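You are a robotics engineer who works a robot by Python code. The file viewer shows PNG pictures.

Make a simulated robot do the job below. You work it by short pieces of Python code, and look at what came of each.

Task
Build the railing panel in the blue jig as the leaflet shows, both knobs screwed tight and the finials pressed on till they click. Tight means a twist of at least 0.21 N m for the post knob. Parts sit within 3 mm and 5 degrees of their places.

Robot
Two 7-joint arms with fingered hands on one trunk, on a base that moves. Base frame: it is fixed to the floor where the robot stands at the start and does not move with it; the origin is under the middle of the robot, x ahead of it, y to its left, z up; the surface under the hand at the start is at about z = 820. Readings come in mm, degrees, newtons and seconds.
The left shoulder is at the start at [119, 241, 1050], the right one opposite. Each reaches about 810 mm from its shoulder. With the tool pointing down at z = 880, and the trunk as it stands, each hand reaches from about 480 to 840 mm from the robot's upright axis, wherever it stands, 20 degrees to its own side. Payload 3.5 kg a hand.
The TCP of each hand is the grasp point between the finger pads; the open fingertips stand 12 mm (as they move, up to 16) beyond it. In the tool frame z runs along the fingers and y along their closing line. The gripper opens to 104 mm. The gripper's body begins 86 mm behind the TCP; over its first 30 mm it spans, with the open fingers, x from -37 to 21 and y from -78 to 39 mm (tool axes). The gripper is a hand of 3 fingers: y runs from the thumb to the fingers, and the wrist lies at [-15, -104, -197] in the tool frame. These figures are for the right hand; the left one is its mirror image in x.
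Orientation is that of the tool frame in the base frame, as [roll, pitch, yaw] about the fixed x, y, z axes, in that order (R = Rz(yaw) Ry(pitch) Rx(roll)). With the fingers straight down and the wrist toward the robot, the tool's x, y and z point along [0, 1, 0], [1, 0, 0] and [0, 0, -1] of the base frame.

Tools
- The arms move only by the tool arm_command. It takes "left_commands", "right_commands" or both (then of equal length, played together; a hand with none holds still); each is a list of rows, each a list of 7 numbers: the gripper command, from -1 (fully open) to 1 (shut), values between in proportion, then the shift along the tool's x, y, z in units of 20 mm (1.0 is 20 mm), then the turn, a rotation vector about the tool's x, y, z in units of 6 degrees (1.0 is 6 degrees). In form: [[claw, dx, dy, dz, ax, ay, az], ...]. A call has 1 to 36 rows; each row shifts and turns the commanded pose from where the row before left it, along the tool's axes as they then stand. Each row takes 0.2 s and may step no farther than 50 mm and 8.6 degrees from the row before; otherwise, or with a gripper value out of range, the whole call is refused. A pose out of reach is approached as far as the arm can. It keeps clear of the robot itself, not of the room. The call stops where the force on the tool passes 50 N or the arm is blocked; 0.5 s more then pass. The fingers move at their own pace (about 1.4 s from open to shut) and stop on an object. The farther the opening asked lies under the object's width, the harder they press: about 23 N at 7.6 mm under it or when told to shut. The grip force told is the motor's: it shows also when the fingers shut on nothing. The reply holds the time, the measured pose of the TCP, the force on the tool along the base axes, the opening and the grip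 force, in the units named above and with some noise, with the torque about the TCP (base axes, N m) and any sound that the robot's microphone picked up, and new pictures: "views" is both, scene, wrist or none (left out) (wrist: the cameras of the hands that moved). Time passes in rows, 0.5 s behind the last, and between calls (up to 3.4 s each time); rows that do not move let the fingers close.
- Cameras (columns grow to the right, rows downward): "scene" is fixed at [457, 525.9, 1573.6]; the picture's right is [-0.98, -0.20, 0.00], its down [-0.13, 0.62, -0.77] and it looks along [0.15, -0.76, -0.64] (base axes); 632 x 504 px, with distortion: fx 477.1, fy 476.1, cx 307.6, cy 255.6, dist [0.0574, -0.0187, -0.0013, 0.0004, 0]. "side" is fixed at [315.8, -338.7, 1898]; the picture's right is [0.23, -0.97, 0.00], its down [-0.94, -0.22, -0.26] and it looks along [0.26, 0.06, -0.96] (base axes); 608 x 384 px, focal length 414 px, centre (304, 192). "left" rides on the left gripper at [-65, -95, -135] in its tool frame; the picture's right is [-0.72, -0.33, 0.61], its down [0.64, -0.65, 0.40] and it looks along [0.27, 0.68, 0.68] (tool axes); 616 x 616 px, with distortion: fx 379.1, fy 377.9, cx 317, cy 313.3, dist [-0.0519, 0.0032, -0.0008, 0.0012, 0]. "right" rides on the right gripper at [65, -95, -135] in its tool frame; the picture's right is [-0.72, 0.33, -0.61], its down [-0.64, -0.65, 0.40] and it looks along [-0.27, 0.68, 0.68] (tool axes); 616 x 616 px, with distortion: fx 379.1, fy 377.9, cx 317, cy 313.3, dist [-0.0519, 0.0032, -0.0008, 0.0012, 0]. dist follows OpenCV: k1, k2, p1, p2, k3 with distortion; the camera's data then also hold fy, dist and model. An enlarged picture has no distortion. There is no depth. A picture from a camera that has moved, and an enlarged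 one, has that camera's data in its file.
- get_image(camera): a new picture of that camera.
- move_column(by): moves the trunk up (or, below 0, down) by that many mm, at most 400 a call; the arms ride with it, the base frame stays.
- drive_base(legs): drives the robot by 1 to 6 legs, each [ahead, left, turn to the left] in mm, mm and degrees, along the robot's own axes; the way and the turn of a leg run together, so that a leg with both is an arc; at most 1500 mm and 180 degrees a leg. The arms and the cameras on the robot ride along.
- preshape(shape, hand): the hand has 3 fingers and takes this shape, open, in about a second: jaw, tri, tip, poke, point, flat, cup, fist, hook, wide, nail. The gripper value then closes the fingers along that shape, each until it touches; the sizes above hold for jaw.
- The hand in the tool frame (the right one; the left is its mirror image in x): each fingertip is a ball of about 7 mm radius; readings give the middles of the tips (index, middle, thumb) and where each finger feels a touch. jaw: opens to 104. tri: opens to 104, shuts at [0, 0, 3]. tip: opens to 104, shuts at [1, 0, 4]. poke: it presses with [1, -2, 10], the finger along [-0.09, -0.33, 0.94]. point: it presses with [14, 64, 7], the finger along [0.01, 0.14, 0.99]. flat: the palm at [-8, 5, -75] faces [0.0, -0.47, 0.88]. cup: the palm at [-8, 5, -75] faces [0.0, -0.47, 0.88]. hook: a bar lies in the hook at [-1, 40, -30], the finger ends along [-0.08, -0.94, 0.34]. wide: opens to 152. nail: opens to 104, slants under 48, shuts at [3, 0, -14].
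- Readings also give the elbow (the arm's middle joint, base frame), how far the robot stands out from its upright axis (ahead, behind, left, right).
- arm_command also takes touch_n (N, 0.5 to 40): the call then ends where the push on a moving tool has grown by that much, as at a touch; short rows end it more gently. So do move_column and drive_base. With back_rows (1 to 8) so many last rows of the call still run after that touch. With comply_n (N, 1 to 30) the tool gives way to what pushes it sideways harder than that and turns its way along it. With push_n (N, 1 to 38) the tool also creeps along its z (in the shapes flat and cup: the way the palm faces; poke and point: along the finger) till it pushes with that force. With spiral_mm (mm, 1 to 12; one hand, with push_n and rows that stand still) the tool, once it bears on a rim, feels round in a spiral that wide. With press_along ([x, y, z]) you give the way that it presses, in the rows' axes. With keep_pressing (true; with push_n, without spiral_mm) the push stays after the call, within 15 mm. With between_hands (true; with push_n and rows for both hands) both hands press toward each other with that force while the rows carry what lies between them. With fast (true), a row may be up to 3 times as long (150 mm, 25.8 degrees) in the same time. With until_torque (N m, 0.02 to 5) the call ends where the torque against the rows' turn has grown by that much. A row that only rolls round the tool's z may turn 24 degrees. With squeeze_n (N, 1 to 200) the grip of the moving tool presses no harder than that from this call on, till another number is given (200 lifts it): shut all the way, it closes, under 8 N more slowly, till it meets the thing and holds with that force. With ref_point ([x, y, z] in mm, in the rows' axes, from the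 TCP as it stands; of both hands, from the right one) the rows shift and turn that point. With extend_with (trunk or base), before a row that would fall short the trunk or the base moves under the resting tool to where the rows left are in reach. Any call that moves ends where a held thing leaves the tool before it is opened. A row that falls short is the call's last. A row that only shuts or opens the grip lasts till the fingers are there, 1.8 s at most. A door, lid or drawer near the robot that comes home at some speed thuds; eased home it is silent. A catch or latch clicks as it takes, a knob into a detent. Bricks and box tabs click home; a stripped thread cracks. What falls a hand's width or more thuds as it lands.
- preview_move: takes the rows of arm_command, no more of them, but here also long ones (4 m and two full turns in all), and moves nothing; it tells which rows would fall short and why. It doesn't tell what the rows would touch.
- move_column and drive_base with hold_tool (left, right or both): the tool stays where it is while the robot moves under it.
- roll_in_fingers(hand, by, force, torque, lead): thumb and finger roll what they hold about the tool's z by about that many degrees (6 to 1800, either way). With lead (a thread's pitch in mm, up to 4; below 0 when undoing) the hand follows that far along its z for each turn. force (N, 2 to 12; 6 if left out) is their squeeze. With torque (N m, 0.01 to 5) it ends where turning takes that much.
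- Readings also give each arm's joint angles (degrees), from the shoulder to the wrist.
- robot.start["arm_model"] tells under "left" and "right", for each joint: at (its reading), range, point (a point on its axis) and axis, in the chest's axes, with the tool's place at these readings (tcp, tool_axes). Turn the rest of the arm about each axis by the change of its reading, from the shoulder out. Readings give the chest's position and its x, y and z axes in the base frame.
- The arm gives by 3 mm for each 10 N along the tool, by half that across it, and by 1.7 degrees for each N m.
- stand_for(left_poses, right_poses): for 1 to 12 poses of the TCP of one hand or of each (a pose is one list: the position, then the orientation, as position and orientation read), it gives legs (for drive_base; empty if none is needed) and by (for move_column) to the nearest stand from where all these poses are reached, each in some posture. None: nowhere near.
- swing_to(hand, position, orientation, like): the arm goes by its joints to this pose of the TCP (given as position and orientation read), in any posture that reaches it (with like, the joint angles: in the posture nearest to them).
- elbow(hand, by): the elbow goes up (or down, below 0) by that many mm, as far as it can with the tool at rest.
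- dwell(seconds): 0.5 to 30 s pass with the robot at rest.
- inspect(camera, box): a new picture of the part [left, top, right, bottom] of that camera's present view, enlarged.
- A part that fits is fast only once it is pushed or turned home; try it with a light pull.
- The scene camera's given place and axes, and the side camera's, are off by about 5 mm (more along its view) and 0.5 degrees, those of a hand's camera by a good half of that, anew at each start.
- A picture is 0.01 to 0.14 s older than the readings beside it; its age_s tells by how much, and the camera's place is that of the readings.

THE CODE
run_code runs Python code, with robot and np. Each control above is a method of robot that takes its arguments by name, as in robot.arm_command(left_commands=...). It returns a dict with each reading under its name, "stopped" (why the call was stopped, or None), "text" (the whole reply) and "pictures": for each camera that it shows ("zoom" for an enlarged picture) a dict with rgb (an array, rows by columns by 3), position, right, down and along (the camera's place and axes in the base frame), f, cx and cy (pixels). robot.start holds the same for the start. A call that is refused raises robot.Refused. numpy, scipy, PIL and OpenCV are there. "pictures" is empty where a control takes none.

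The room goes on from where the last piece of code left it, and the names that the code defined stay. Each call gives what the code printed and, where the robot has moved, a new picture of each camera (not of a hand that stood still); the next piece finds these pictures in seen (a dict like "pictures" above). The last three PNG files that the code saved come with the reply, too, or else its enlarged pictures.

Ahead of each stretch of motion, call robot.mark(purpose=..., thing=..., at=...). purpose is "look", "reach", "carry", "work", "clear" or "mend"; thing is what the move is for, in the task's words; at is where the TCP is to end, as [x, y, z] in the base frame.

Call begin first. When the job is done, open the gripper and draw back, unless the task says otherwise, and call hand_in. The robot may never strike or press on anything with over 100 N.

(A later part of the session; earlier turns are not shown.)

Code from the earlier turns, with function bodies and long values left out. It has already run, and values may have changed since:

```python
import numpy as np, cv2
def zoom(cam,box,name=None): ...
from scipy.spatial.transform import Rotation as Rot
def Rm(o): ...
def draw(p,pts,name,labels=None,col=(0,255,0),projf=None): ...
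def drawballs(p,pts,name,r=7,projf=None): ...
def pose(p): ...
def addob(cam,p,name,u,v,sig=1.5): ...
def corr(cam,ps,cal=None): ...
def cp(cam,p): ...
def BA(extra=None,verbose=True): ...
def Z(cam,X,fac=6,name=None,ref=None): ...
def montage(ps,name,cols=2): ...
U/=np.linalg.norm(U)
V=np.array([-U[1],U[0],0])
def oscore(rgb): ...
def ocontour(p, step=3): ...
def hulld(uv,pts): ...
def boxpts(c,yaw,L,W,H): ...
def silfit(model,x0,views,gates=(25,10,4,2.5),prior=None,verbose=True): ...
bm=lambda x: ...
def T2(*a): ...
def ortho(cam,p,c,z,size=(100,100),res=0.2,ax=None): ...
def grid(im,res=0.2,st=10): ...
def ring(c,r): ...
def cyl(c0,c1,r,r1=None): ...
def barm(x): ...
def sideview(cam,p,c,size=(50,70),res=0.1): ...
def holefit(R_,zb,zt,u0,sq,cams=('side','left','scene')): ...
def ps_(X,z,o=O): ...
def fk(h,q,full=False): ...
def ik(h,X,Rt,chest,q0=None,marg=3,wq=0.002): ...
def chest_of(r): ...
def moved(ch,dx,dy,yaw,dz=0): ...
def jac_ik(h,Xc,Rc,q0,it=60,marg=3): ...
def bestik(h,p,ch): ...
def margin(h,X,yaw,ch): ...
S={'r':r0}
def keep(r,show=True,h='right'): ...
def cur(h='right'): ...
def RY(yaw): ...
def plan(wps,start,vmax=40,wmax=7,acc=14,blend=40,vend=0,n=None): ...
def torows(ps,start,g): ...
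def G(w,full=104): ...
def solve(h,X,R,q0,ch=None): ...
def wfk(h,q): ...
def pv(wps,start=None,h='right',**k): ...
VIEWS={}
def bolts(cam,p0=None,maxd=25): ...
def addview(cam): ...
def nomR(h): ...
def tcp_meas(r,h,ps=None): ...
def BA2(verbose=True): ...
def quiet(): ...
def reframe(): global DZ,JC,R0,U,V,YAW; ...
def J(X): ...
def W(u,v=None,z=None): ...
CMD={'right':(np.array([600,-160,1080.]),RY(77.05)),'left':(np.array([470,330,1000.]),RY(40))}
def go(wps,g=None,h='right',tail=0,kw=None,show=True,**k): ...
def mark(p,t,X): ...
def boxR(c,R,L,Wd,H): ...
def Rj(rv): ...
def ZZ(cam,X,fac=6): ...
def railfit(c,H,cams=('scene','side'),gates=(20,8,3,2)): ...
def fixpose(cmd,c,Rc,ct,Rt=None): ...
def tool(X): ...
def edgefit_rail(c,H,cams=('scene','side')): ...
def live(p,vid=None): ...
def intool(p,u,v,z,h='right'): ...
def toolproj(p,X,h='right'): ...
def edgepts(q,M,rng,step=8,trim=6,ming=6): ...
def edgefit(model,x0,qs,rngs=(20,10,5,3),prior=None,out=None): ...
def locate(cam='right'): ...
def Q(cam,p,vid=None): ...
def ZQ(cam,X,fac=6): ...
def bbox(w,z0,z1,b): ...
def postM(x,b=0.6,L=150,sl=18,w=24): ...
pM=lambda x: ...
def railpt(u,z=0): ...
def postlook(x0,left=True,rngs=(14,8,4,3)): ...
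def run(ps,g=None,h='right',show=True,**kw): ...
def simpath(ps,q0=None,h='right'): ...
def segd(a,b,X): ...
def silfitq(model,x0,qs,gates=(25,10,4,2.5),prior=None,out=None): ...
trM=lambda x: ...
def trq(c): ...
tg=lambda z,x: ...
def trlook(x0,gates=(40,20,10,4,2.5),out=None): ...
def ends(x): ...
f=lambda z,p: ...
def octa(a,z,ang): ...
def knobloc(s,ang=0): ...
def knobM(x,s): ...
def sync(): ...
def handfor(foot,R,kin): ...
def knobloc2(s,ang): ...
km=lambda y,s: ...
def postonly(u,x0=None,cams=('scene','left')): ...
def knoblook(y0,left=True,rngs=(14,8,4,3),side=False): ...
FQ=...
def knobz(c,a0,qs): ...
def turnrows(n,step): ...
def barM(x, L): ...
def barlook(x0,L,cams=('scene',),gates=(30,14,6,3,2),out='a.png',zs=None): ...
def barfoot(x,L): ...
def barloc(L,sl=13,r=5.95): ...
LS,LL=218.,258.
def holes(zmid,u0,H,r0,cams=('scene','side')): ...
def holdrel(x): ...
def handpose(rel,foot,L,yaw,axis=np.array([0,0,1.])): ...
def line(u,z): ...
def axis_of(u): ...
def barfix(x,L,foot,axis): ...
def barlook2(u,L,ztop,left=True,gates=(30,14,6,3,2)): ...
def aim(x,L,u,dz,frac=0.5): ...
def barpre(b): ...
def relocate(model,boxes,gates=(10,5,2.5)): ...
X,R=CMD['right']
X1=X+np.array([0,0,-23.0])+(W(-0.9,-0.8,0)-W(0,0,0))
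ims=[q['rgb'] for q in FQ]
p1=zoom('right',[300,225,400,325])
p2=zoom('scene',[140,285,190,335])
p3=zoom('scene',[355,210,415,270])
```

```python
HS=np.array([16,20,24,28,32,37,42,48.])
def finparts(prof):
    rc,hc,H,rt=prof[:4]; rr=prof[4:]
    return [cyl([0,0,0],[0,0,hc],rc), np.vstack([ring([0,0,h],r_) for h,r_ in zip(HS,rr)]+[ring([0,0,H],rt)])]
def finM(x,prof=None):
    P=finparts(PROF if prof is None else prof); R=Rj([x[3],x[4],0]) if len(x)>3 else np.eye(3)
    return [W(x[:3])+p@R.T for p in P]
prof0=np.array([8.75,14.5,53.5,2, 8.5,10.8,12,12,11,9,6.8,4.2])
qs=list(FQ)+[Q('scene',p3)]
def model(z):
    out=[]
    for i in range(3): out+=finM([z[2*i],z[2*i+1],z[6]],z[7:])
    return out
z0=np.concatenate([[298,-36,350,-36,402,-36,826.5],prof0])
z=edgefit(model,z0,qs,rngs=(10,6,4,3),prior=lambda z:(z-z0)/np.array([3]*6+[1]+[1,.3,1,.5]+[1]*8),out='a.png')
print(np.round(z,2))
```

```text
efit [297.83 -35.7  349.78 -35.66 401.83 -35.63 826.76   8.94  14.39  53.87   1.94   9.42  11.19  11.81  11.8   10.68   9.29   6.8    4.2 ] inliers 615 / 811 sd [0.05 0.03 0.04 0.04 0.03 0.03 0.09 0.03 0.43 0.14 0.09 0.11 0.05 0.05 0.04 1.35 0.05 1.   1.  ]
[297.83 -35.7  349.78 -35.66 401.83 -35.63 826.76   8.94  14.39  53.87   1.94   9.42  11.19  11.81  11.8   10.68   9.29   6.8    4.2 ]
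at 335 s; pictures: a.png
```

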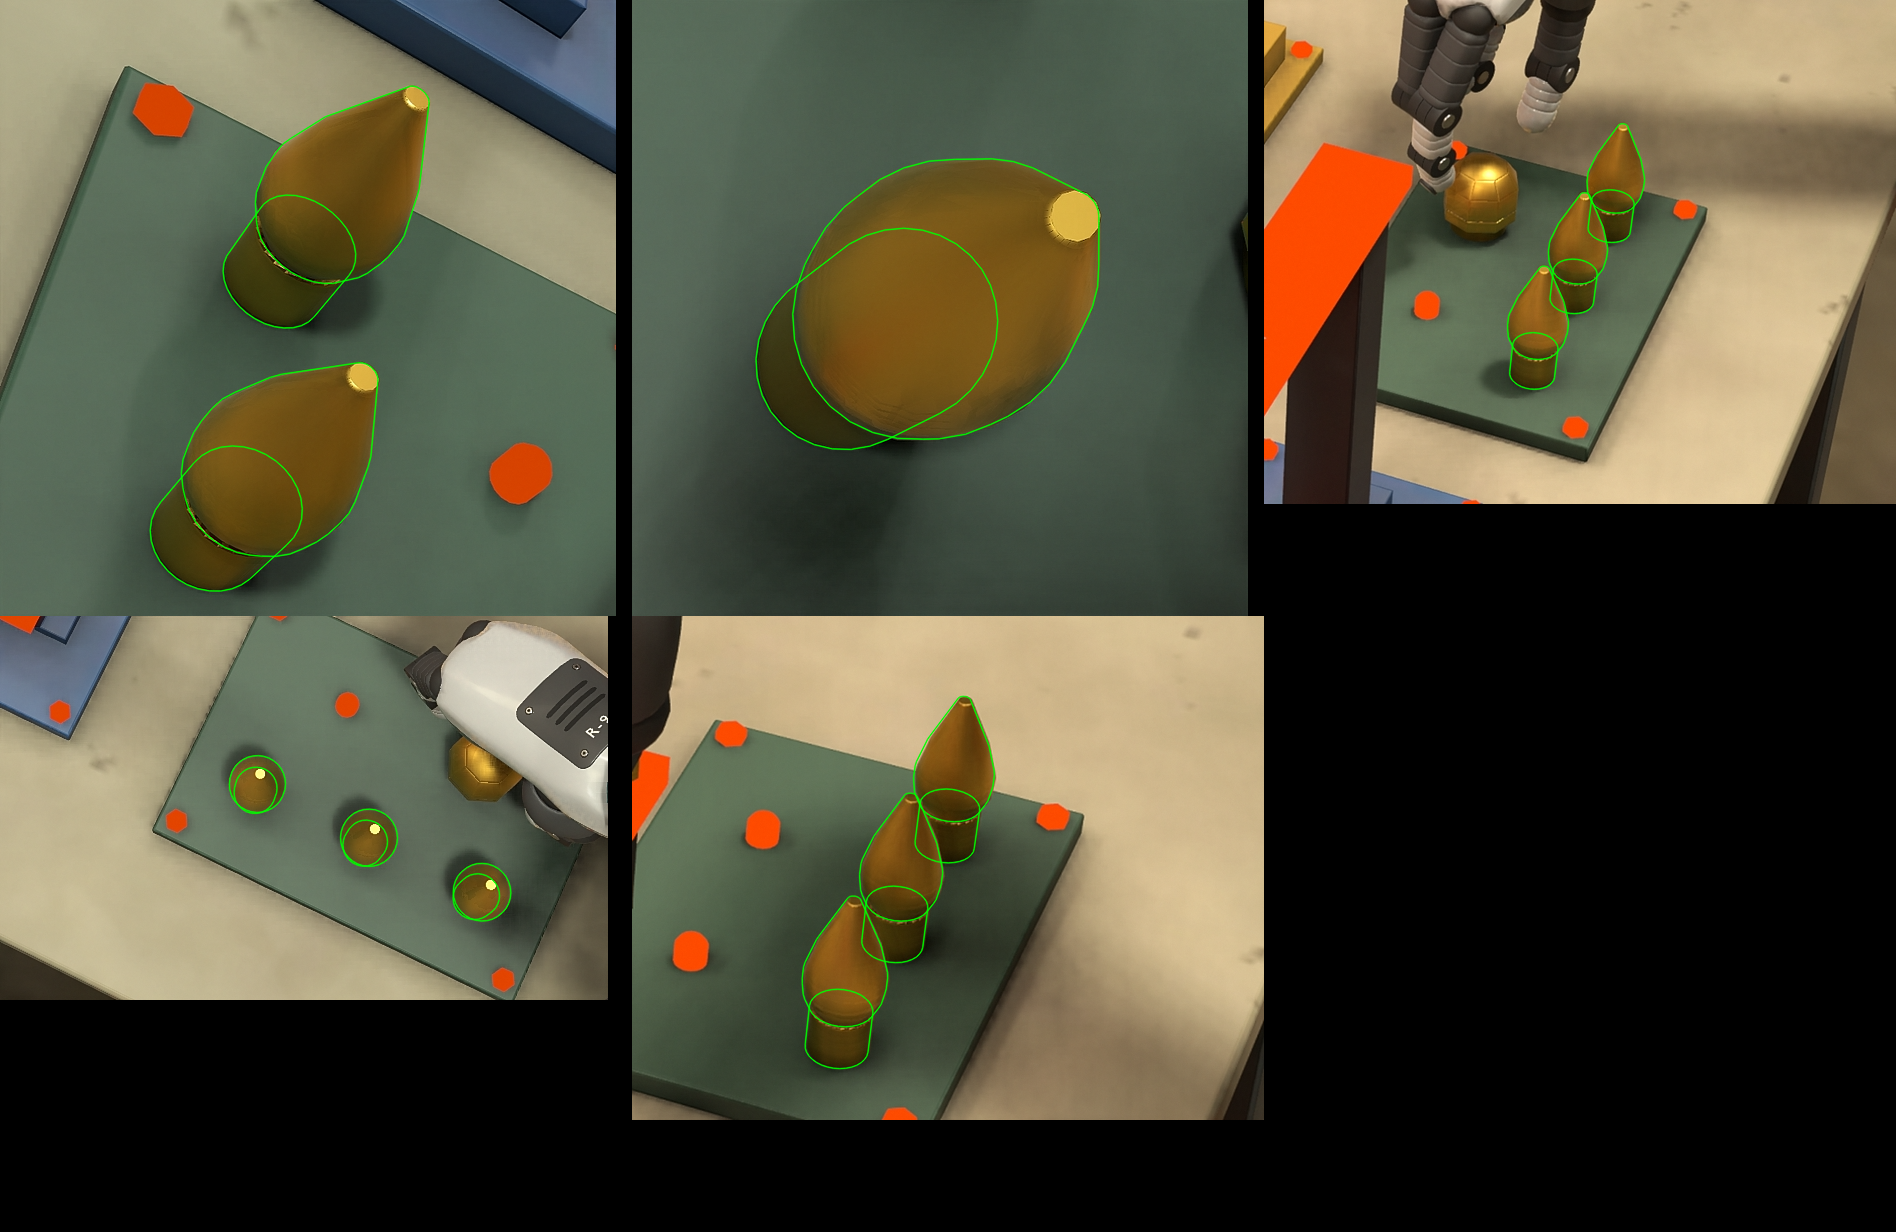

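```python
PROF=z[7:].copy(); FIN=[np.array([z[2*i],z[2*i+1],z[6]]) for i in range(3)]
sync(); X,R=CMD['right']
for yaw in (115,122,130,138):
    Rf=RY(yaw); f=FIN[0]
    Tf=W(f[0],f[1],f[2]+30.3)-Rf@np.array([0.6,-0.3,0])
    wps=[(X+[0,0,52],R),(W(255,-28,1080),RY((yaw*3+112)/4)),(Tf+[0,0,120],Rf),(Tf+[0,0,22],Rf),(Tf,Rf)]
    ps=plan(wps,CMD['right'],vmax=38,blend=[22,60,40,5],acc=11)
    print(yaw,len(ps),robot.preview_move(right_commands=torows(ps,CMD['right'],G(44)))['text'].split('\n')[0])
    sp=simpath(ps)
    for q,e in sp[::3]+[sp[-1]]: print('    ',np.round(q),np.round(e,2))
print(S['r'].get('chest_position'),[k for k in S['r'] if 'chest' in k or 'trunk' in k])
```

```text
115 15 every row is in reach
     [134.  50. -86. 120.  87. -78.  52.] 0.0
     [138.  55. -82. 117.  96. -83.  43.] 0.01
     [139.  75. -80. 120. 104. -87.  26.] 0.01
     [131.  93. -86. 129. 100. -78.  13.] 0.02
     [121. 101. -98. 134.  87. -60.  10.] 0.0
     [ 119.  101. -101.  135.   83.  -56.   11.] 0.0
122 15 every row is in reach
     [134.  50. -86. 120.  87. -78.  52.] 0.0
     [138.  56. -82. 116.  97. -82.  41.] 0.01
     [138.  75. -79. 118. 106. -86.  20.] 0.01
     [129.  93. -85. 126. 104. -77.   4.] 0.02
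     [120. 100. -97. 132.  93. -60.  -0.] 0.0
     [ 117.  100. -100.  132.   90.  -55.   -1.] 0.0
130 15 every row is in reach
     [134.  50. -86. 120.  87. -78.  52.] 0.0
     [138.  56. -82. 116.  97. -82.  39.] 0.01
     [136.  75. -78. 116. 109. -86.  14.] 0.01
     [128.  92. -84. 123. 109. -77.  -5.] 0.01
     [118.  99. -96. 128. 100. -60. -12.] 0.0
     [116.  99. -99. 128.  97. -56. -13.] 0.0
138 15 every row is in reach
     [134.  50. -86. 120.  87. -78.  52.] 0.0
     [137.  56. -82. 116.  98. -82.  38.] 0.01
     [135.  75. -78. 115. 111. -85.   8.] 0.01
     [126.  91. -83. 120. 113. -77. -15.] 0.01
     [116.  97. -94. 125. 106. -61. -23.] 0.0
     [114.  98. -97. 125. 104. -57. -25.] 0.0
None ['trunk travel left (down, up)', 'chest position', 'chest axes']
at 335 s; pictures: scene, side
```

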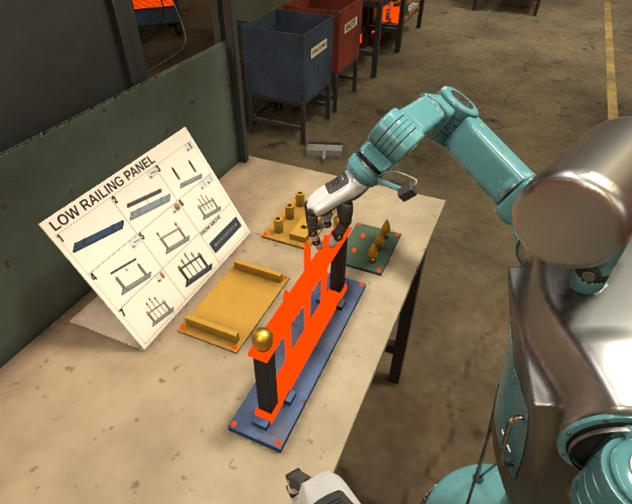

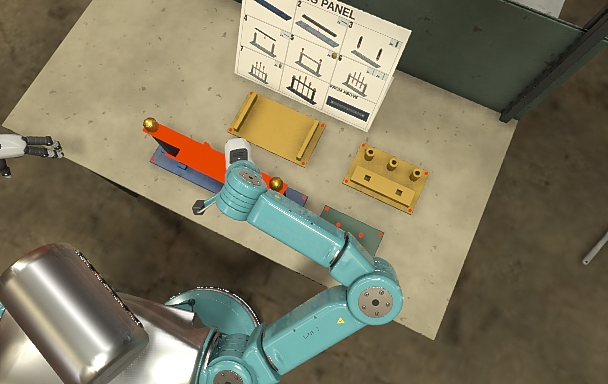

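```python
yaw=125; Rf=RY(yaw); f=FIN[0]
Tf=W(f[0],f[1],f[2]+30.3)-Rf@np.array([0.6,-0.3,0])
wps=[(X+[0,0,56],R),(W(275,-32,1084),RY(122)),(Tf+[0,0,110],Rf),(Tf+[0,0,14],Rf)]
ps=plan(wps,CMD['right'],vmax=36,blend=[22,60,40],acc=9)
for p in ps: print(J(p[0]))
t=robot.preview_move(right_commands=torows(ps,CMD['right'],G(44)))['text'].split('\n')[0]; print(t)
assert 'every row' in t
mark('clear','short bar',X+[0,0,56])
r=run([CMD['right']],g=G(34),show=False); print(r['right_width'])
mark('reach','finial',ps[-1][0])
r=run(ps,g=list(np.concatenate([[G(34)]*3,[G(44)]*(len(ps)-3)])))
v=locate()
def finlook(x0,cams=('scene',),rngs=(14,8,4,3),free=True,out='a.png',box=[215,295,395,475]):
    c=W(np.array(x0[:3])+[0,0,24])
    qs=[Q('right',zoom('right',box))]+[ZQ(cam,c,6) for cam in cams]
    x0=np.array(x0,float)
    x=edgefit(finM,x0,qs,rngs=rngs,prior=lambda x:(x-x0)/np.array([3,3,2,2,2][:len(x0)]),out=out)
    v=[v for v in VIEWS if v.startswith('right')][-1]; Xt,Rt=VIEWS[v]['tcp']
    a=Rj([x[3],x[4],0])[:,2] if len(x)>3 else np.array([0,0,1.])
    print('   foot',x[:3],'in tool: foot',Rt.T@(W(x[:3])-Xt),'bulge',Rt.T@(W(x[:3])+27*a-Xt))
    return x
xf=finlook(FIN[0])
```

```text
[  78.8    -0.89 1034.91]
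[  78.8    -0.89 1047.97]
[  79.16   -0.95 1069.1 ]
[  99.37   -4.15 1085.68]
[ 133.02   -9.49 1085.38]
[ 166.71  -14.83 1085.05]
[ 200.4   -20.17 1084.73]
[ 233.98  -25.49 1082.79]
[ 264.16  -30.2  1068.54]
[ 282.46  -32.96 1040.34]
[ 290.12  -34.01 1007.16]
[295.38 -34.71 973.47]
[297.82 -35.03 939.5 ]
[298.01 -35.06 910.27]
[298.01 -35.06 889.12]
[298.01 -35.06 876.07]
[298.01 -35.06 871.06]
every row is in reach
33.3
t 340.0 stop: None | J [297.1  -34.57 873.84] ori [-179.9, 0.0, 124.9] F [0.6, 1.2, -0.2] T [0.02, 0.01, 0.02] w 42.0 0.0
    right joints allow a turn about the tool's z of: [40.0, -190.0]
    rows 17 cmd [298.01 -35.06 871.06] q [115.9, 99.7, -94.2, 130.8, 94.9, -58.4, -4.3] tips [[0.6, 29.1, 4.4], [-8.1, -4.8, -47.2], [-0.7, -30.7, 3.0]]
right73 ['J3', 'J4', 'R2', 'R4', 'G1', 'G2', 'G3']
  tcp [298.47 -35.08 872.82] [-179.81   -0.03  124.93] cmd [298.   -35.04 871.07]
efit [298.   -35.88 826.8 ] inliers 139 / 153 sd [0.03 0.07 0.09]
   foot [298.   -35.88 826.8 ] in tool: foot [ 0.88 -0.04 46.02] bulge [ 0.89 -0.12 19.02]
at 340 s; pictures: scene, right, side, a.png
```

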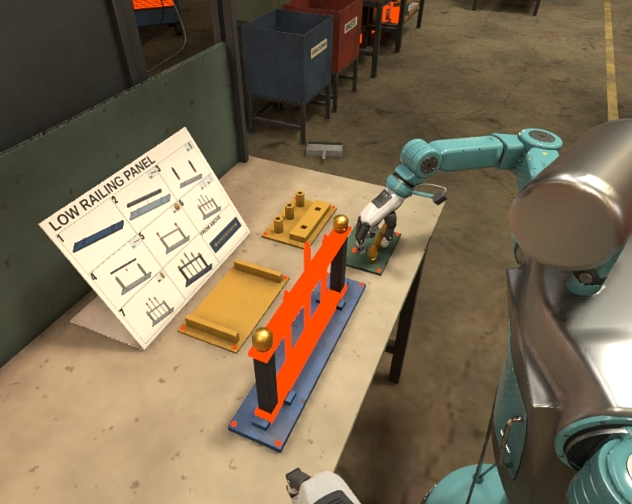

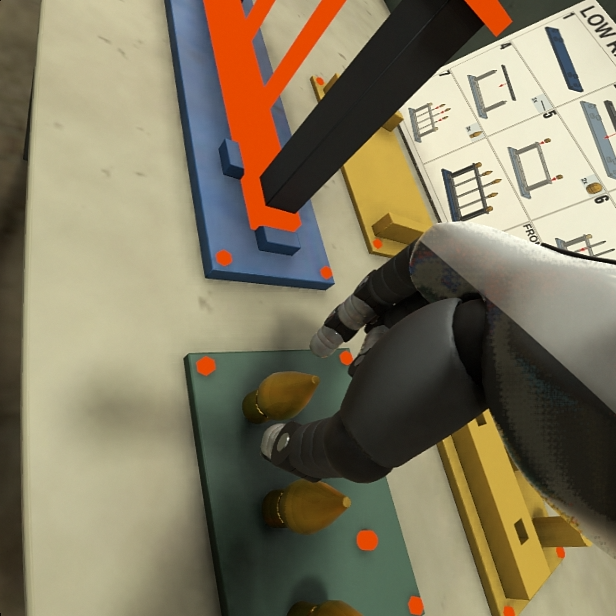

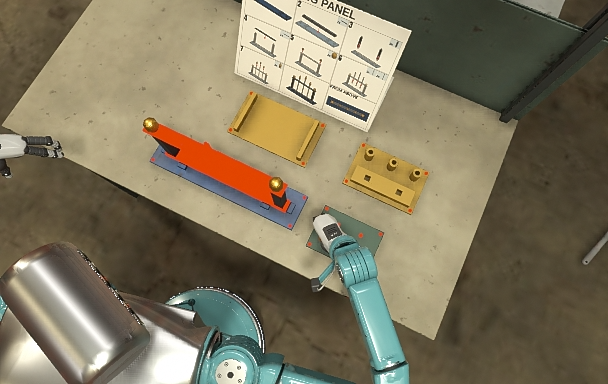

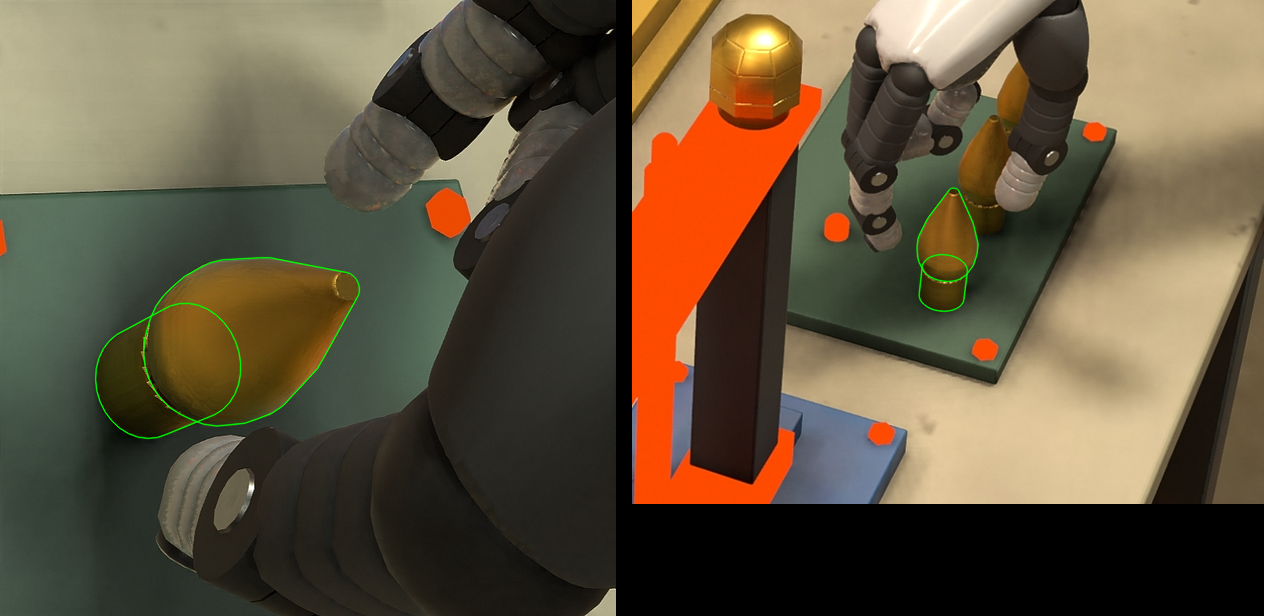

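```python
sync(); X,R=CMD['right']
Tf=W(xf[0],xf[1],xf[2]+30.5)-Rf@np.array([0.4,0.0,0])
mark('reach','finial',Tf)
ps=plan([(Tf,Rf)],CMD['right'],vmax=7,acc=5)
r=run(ps+[ps[-1]],g=[G(44)]*len(ps)+[1.0],squeeze_n=9)
v=locate()
xf2=finlook(list(xf)+[0,0])
```

```text
t 342.8 stop: None | J [297.76 -34.81 856.74] ori [180.0, 0.0, 124.9] F [2.2, 0.4, -0.8] T [0.03, -0.01, -0.01] w 17.1 9.5
    right_touch: [[-0.1, 10.7, 4.0], -, [0.5, -13.1, 3.0]]
    right joints allow a turn about the tool's z of: [30.0, -190.0]
    rows 5 cmd [298.27 -35.58 857.3 ] q [113.9, 100.1, -96.0, 131.1, 92.9, -55.3, -4.6] tips [[0.6, 14.9, 4.5], [-8.6, -3.1, -52.4], [0.3, -19.0, 3.3]]
right74 ['J3', 'J4', 'R2', 'R4', 'G2', 'G3']
  tcp [298.58 -35.76 856.36] [-179.87   -0.04  124.91] cmd [298.27 -35.61 857.29]
efit [298.73 -36.62 827.07   1.45   0.87] inliers 118 / 141 sd [0.07 0.09 0.1  0.14 0.1 ]
   foot [298.73 -36.62 827.07] in tool: foot [ 0.52 -0.63 29.29] bulge [ 0.77 -1.45  2.3 ]
at 343 s; pictures: scene, right, side, a.png
```

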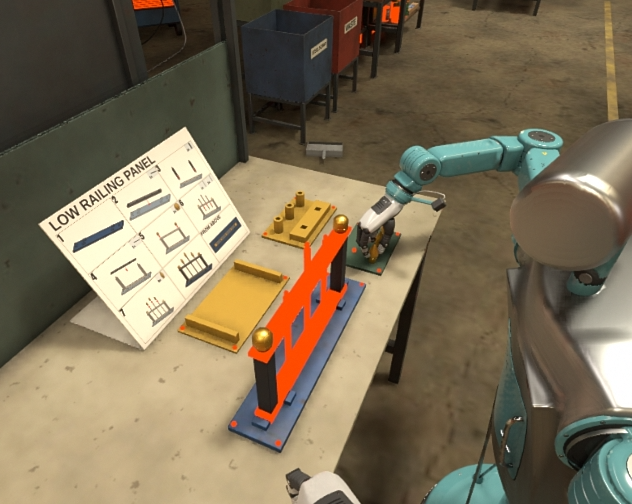

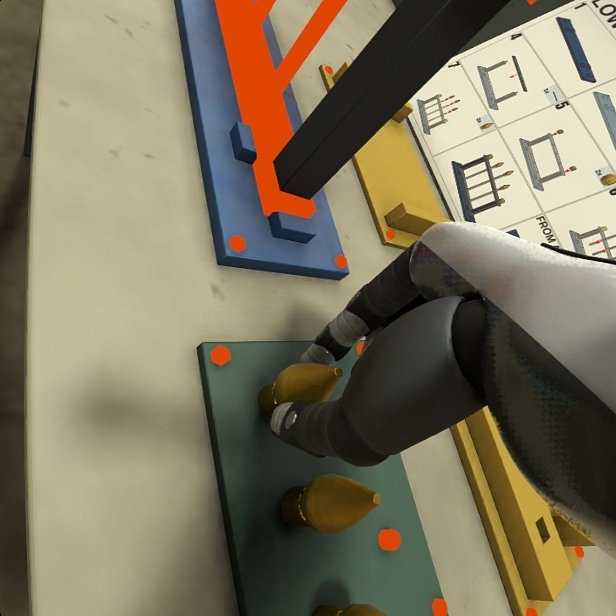

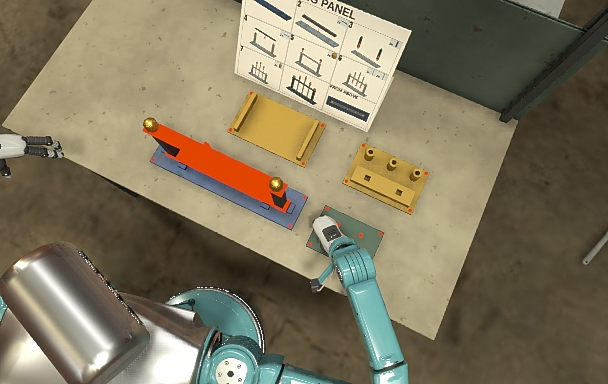

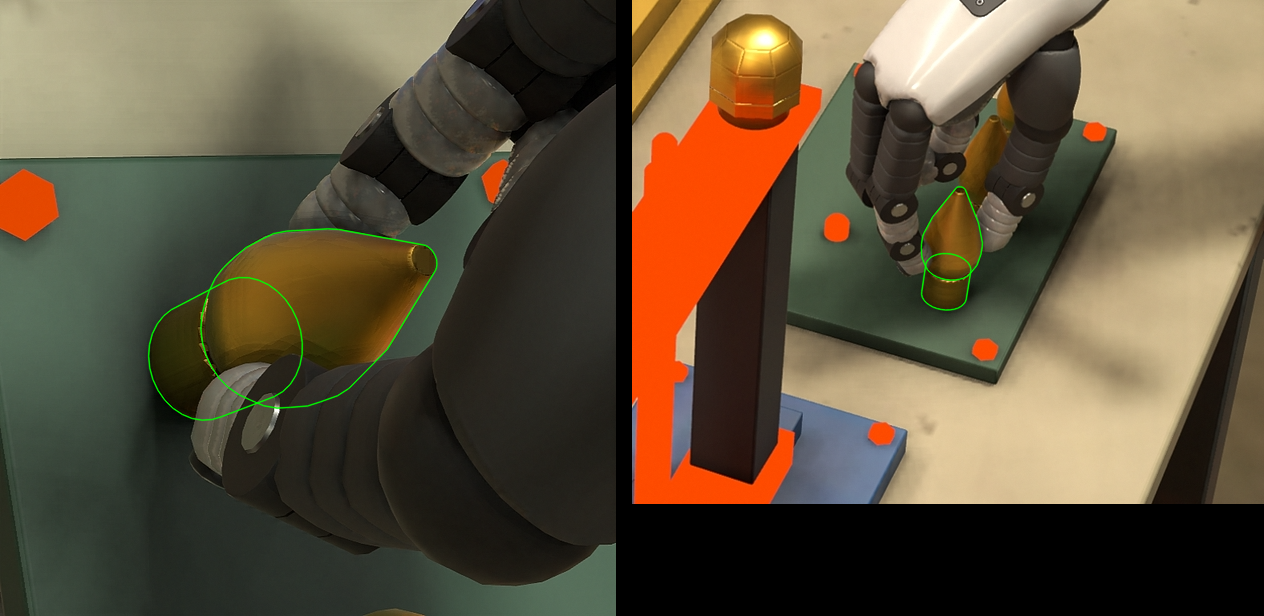

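```python
sync(); X,R=CMD['right']
def finrel(x):
    X,R=CMD['right']; return R.T@(W(x[:3])-X),R.T@Rj([x[3],x[4],0])[:,2]
rel=finrel(xf2); print(rel)
TIP={-80:np.array([-81.9,-1.1,1048.3]),0:np.array([-1.2,-1.5,1088.4]),80:np.array([78.5,-1.2,1048.3])}
def finpose(rel,foot,yaw): return handpose(rel,foot,0,yaw)
t_=TIP[-80]
wps=[(X+[0,0,110],R),finpose(rel,[268,-34,1085],121),finpose(rel,[60,-10,1118],114),finpose(rel,[t_[0],t_[1],1118],112),finpose(rel,[t_[0],t_[1],t_[2]+5],112)]
ps=plan(wps,CMD['right'],vmax=34,blend=[45,70,40,32],acc=7)
for p in ps: print(J(p[0]+p[1]@rel[0]))
t=robot.preview_move(right_commands=torows(ps,CMD['right'],1))['text'].split('\n')[0]; print(t)
for q,e in simpath(ps)[::3]: print('    ',np.round(q),np.round(e,2))
```

```text
(array([ 0.52, -0.63, 29.29]), array([ 0.01, -0.03, -1.  ]))
[298.73 -36.62 831.51]
[298.73 -36.62 842.74]
[298.73 -36.62 860.82]
[298.73 -36.62 885.74]
[298.   -36.56 917.31]
[294.78 -36.29 950.75]
[289.02 -35.79 983.84]
[ 282.18  -35.21 1016.73]
[ 271.1   -34.12 1048.3 ]
[ 250.23  -31.86 1074.24]
[ 221.2   -28.59 1090.44]
[ 188.61  -24.84 1097.6 ]
[ 155.6   -21.03 1102.83]
[ 122.59  -17.22 1108.07]
[  89.56  -13.45 1113.21]
[  56.27  -10.2  1116.71]
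[  22.78   -7.67 1117.99]
[ -10.78   -5.56 1118.  ]
[ -44.34   -3.46 1118.  ]
[ -73.89   -1.6  1109.98]
[ -81.87   -1.1  1087.05]
[ -81.9    -1.1  1068.97]
[ -81.9    -1.1  1057.74]
[ -81.9   -1.1 1053.3]
every row is in reach
     [114. 100. -95. 131.  94. -56.  -5.] 0.05
     [119.  99. -88. 130. 100. -66.  -3.] 0.0
     [128.  89. -77. 122. 108. -82.   4.] 0.01
     [136.  72. -71. 111. 110. -95.  17.] 0.01
     [139.  55. -73. 106. 105. -94.  32.] 0.01
     [141.  37. -77.  97. 100. -92.  42.] 0.01
     [141.  19. -80.  83.  96. -89.  46.] 0.01
     [137.  15. -83.  85.  92. -84.  52.] 0.0
at 343 s; pictures: scene, side
```

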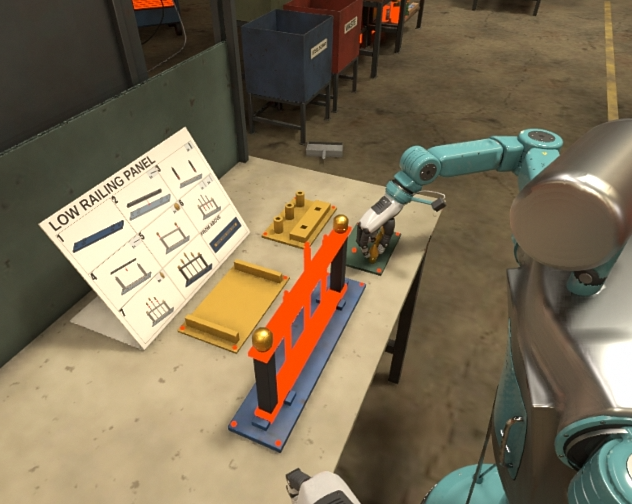

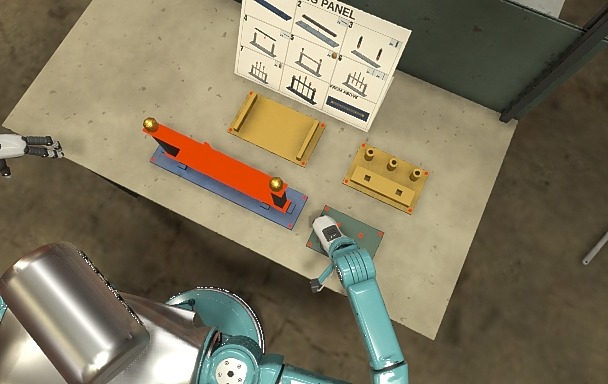

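```python
mark('carry','finial',ps[-1][0])
r=run(ps)
v=locate(); locate('left')
def tiplook(u,out='b.png',left=True):
    L=LL if u==0 else LS; t=TIP[u]
    qs=[Q('right',zoom('right',[190,330,330,470])),ZQ('scene',W(t[0],t[1],t[2]-10)),ZQ('scene',W(u,0,900))]
    if left: qs+=[ZQ('left',W(u,0,950),4)]
    return qs
qs=tiplook(-80)
qs.append(ZQ('left',W(-82,-1,1050),5))
montage(qs,'b.png',3)
```

```text
t 348.0 stop: None | J [ -83.97   -0.84 1082.23] ori [-178.4, -0.3, 112.4] F [-0.2, 0.6, -0.8] T [0.01, 0.04, 0.01] w 18.7 8.7
    right_touch: [[-0.6, 11.4, 3.3], -, [1.1, -13.2, 3.1]]
    right joints allow a turn about the tool's z of: [90.0, -100.0]
    rows 24 cmd [ -82.13    0.6  1082.55] q [138.4, 16.0, -87.9, 88.2, 93.2, -79.6, 53.4] tips [[0.1, 15.3, 4.2], [-8.2, -1.4, -59.4], [0.7, -17.8, 3.8]]
right75 ['J2']
  tcp [ -82.25   -1.35 1081.54] [-178.37   -0.25  112.43] cmd [ -82.13    0.61 1082.53]
left76 ['J1', 'J2']
  tcp [-365.   -191.38  997.34] [-179.95    0.03   39.97] cmd [-365.64 -192.68  998.82]
at 348 s; pictures: scene, right, side, b.png
```

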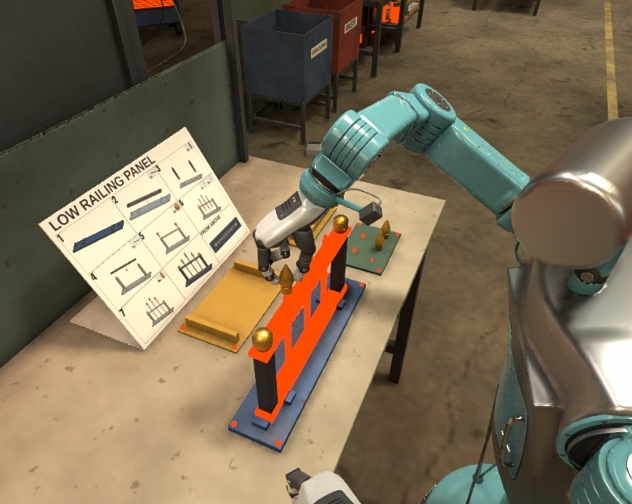

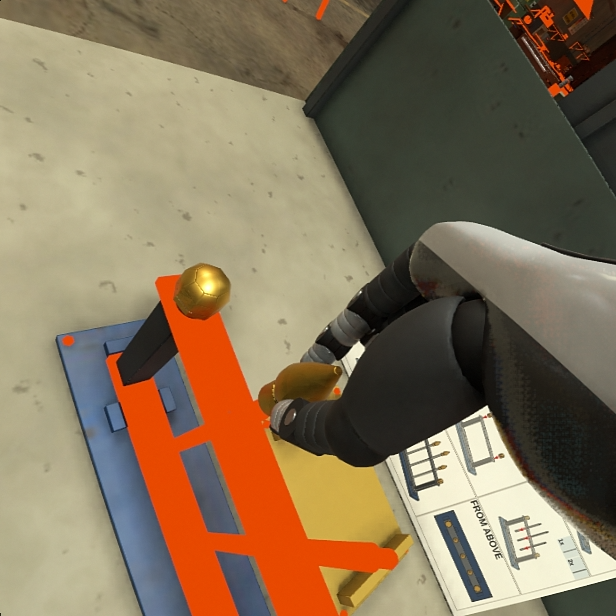

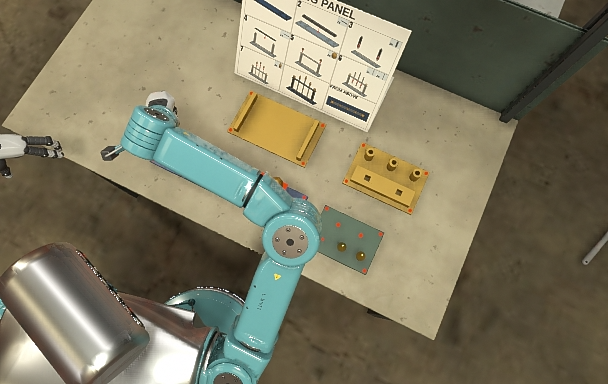

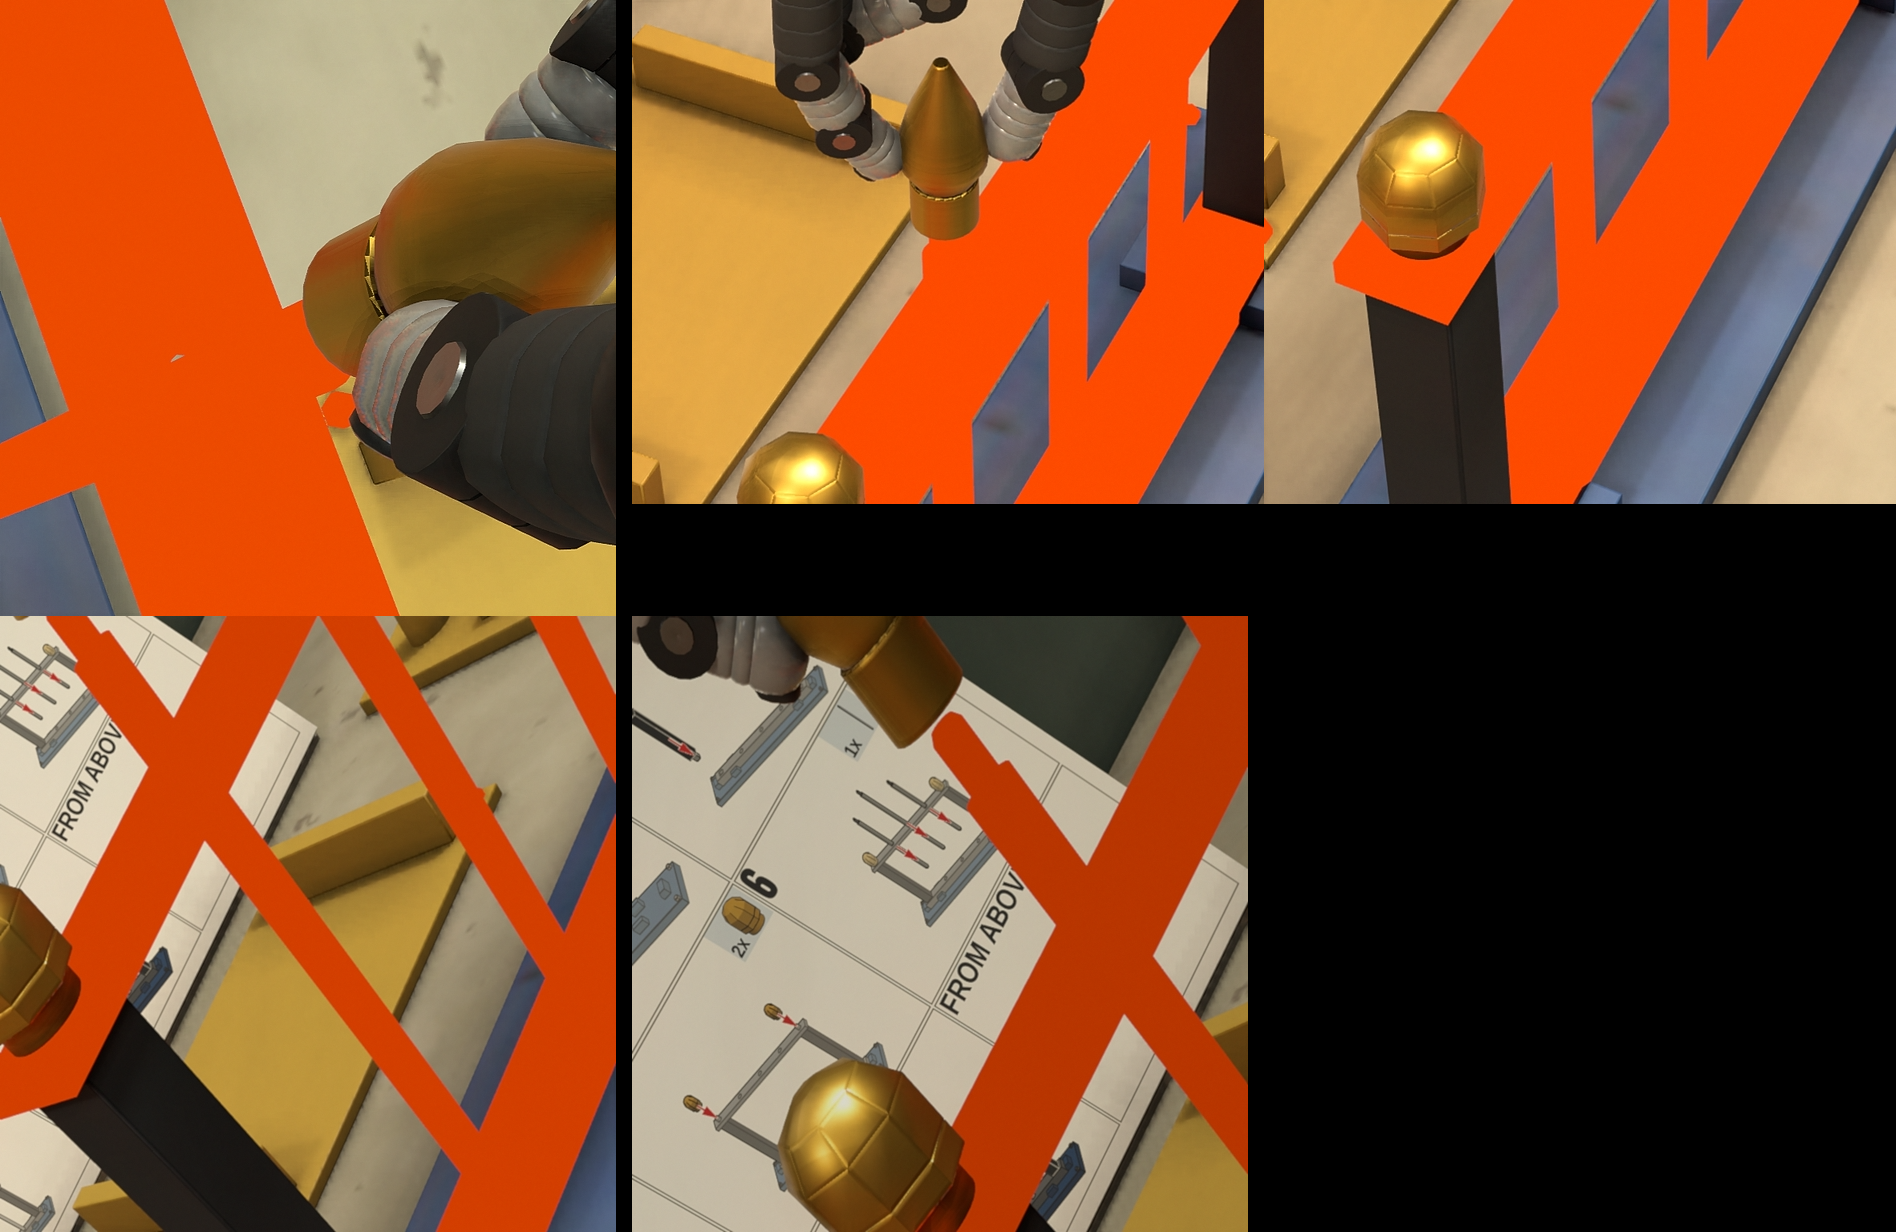

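```python
def pairlook(u,xf0,left=True,xb0=None,rngs=(14,8,4,3),dobar=True):
    L=LL if u==0 else LS; t=TIP[u]
    qr=Q('right',zoom('right',[215,315,365,465])); qsn=ZQ('scene',W(t[0],t[1],t[2]+8))
    qb=[qr,qsn,Q('right',zoom('right',[120,380,240,500]))]; qf=[qr,qsn]
    if left:
        ql=ZQ('left',W(t[0],t[1],t[2]+4),5); qb+=[ql]; qf+=[ql]
    xb=None
    if dobar:
        b0=np.array(list(t)+[0.2,-0.3]) if xb0 is None else np.array(xb0)
        xb=silfitq(lambda x:barM(x,L),b0,qb,gates=(7,4,2.5,1.5),prior=lambda x:(x-b0)/np.array([2,2,1,.5,.5]),out='b.png')
    x0=np.array(xf0,float)
    x=edgefit(finM,x0,qf,rngs=rngs,prior=lambda x:(x-x0)/np.array([3,3,2,2,2]),out='a.png')
    v=[v for v in VIEWS if v.startswith('right')][-1]; Xt,Rt=VIEWS[v]['tcp']; a=Rj([x[3],x[4],0])[:,2]
    print('   foot in tool',Rt.T@(W(x[:3])-Xt),'bulge',Rt.T@(W(x[:3])+27*a-Xt))
    if dobar: print('   foot - tip',x[:3]-xb[:3])
    return x,xb
def finguess(rel):
    v=[v for v in VIEWS if v.startswith('right')][-1]; Xt,Rt=VIEWS[v]['tcp']; a=Rt@rel[1]
    return list(J(Xt+Rt@rel[0]))+[-np.degrees(a@V),np.degrees(a@U)]
print(finguess(rel))
xf,xb=pairlook(-80,finguess(rel))
```

```text
[np.float64(-81.92586069318321), np.float64(-2.921478628840435), np.float64(1052.2871862603356), np.float64(0.2520753617643586), np.float64(-0.15681225383131403)]
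sfit [ -80.4    -0.39 1048.47   -0.1     0.02] rms 0.54 [22, 24, 111, 214] sd [0.04 0.07 0.05 0.06 0.02]
efit [ -82.4    -2.32 1052.1     0.56   -0.14] inliers 128 / 184 sd [0.04 0.05 0.05 0.09 0.07]
   foot in tool [ 0.55  0.14 29.46] bulge [ 0.88 -0.81  2.48]
   foot - tip [-2.   -1.93  3.63]
at 348 s; pictures: b.png, a.png
```

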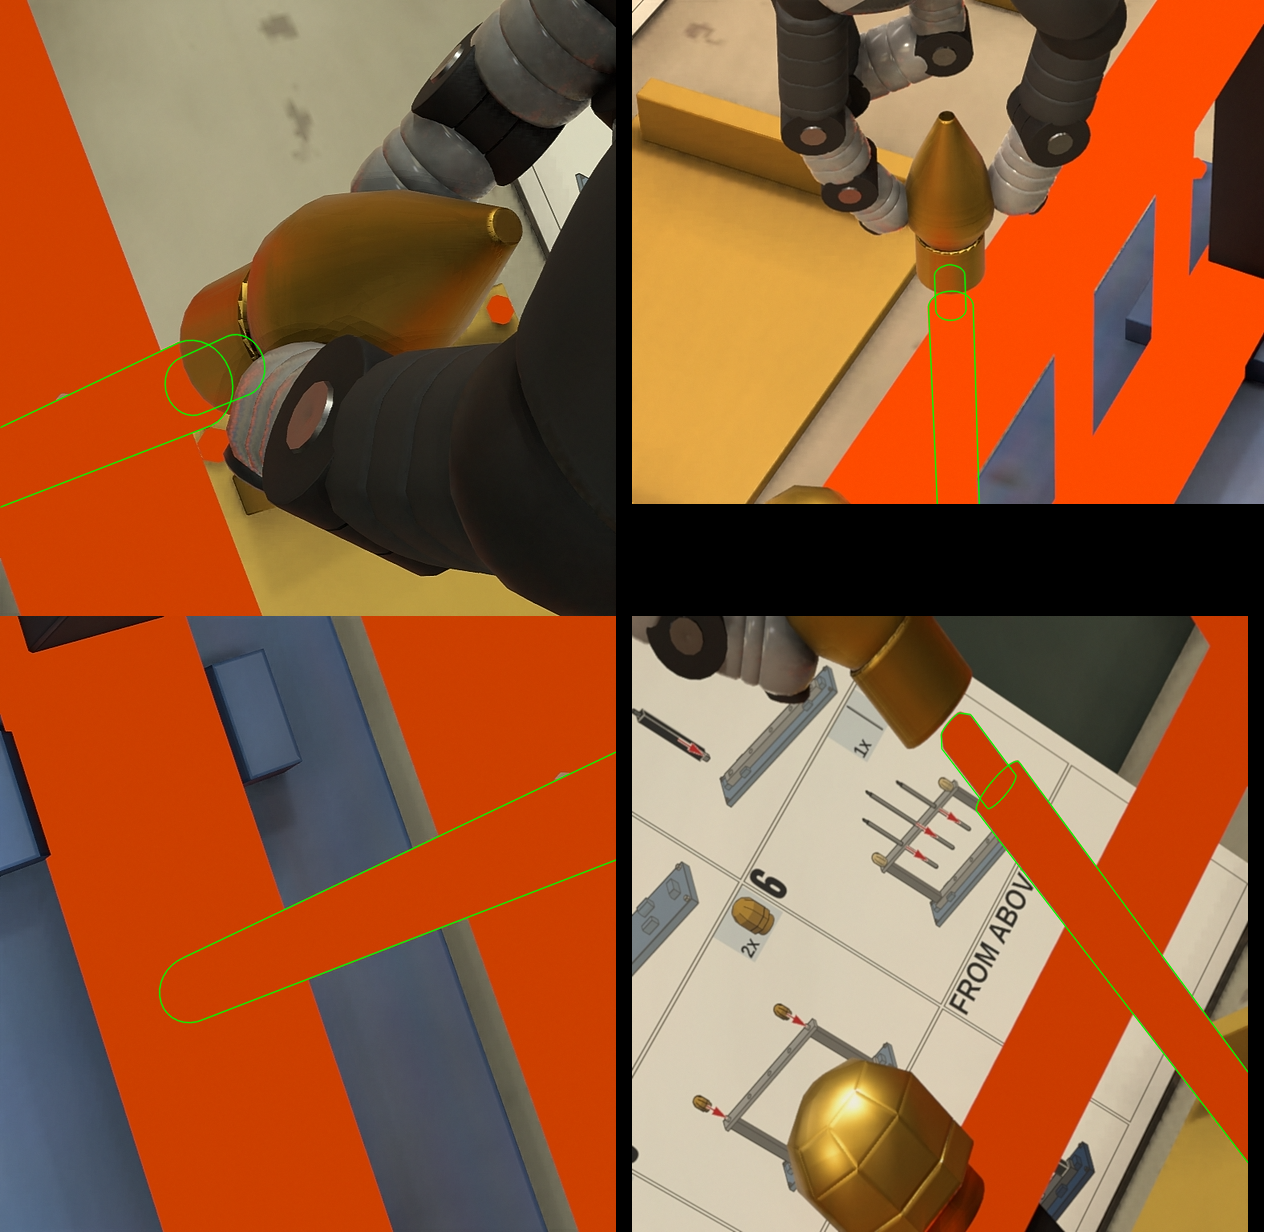

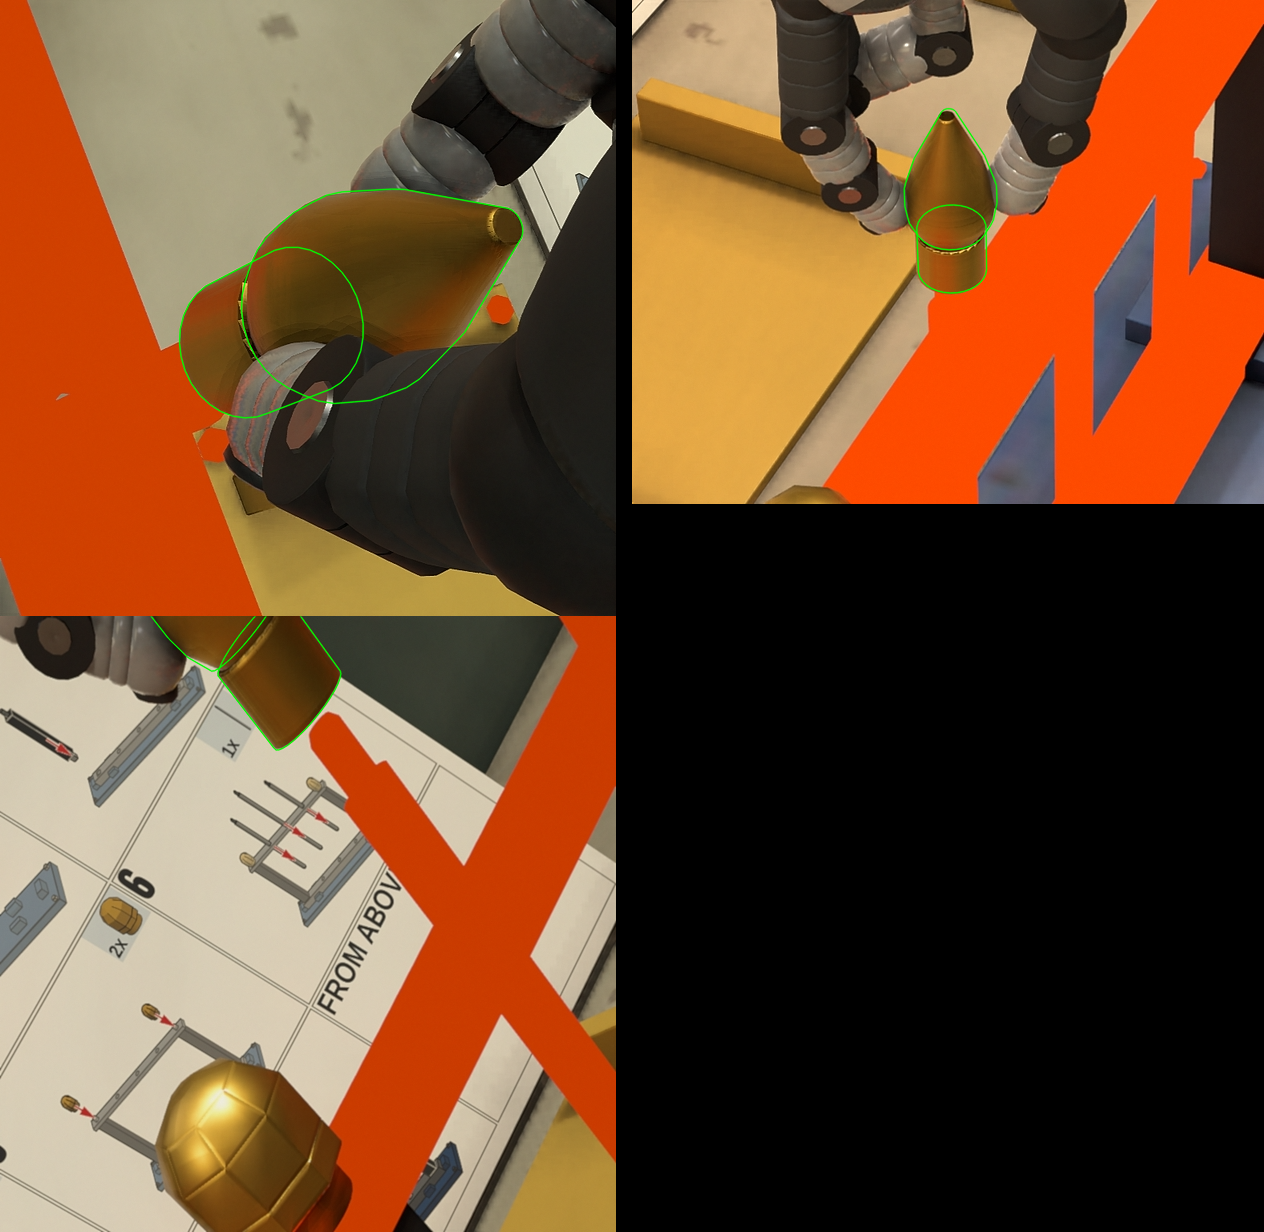

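```python
sync(); X,R=CMD['right']
def finfix(xf,foot,axis=np.array([0,0,1.])):
    a=Rj([xf[3],xf[4],0])[:,2]; D=Rot.from_rotvec(np.cross(a,axis)).as_matrix()
    X,R=CMD['right']; return W(foot)+D@(X-W(xf[:3])),D@R
TIP[-80]=xb[:3].copy()
w=finfix(xf,xb[:3]+[0,0,1.5])
mark('carry','finial',w[0])
r=go([w],n=2)
v=locate()
x0=list(xb[:3]+[0,0,1.5])+[0,0]
xf,xb=pairlook(-80,x0,xb0=xb)
```

```text
t 348.7 stop: None | J [ -81.72    1.43 1079.92] ori [-177.9, -1.0, 111.8] F [0.2, -0.1, -0.1] T [0.01, 0.01, 0.03] w 17.3 9.1
    right_touch: [[0.2, 11.7, 4.3], -, [0.0, -13.6, 3.6]]
    right joints allow a turn about the tool's z of: [90.0, -100.0]
    rows 2 cmd [ -80.18    0.86 1079.4 ] q [138.0, 16.4, -87.9, 88.0, 93.4, -79.6, 53.5] tips [[0.1, 15.3, 4.2], [-8.2, -1.4, -59.4], [0.7, -17.8, 3.8]]
right77 ['J2']
  tcp [ -80.75    0.94 1078.97] [-177.89   -0.89  111.92] cmd [ -80.17    0.86 1079.4 ]
sfit [ -80.45   -0.52 1048.73   -0.11    0.02] rms 0.55 [20, 23, 104, 198] sd [0.04 0.06 0.08 0.06 0.02]
efit [ -80.73   -0.77 1049.48   -0.82   -0.49] inliers 137 / 198 sd [0.05 0.06 0.06 0.09 0.07]
   foot in tool [ 0.5  -0.33 29.54] bulge [ 0.89 -0.87  2.55]
   foot - tip [-0.28 -0.25  0.75]
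at 349 s; pictures: scene, side, b.png, a.png
```

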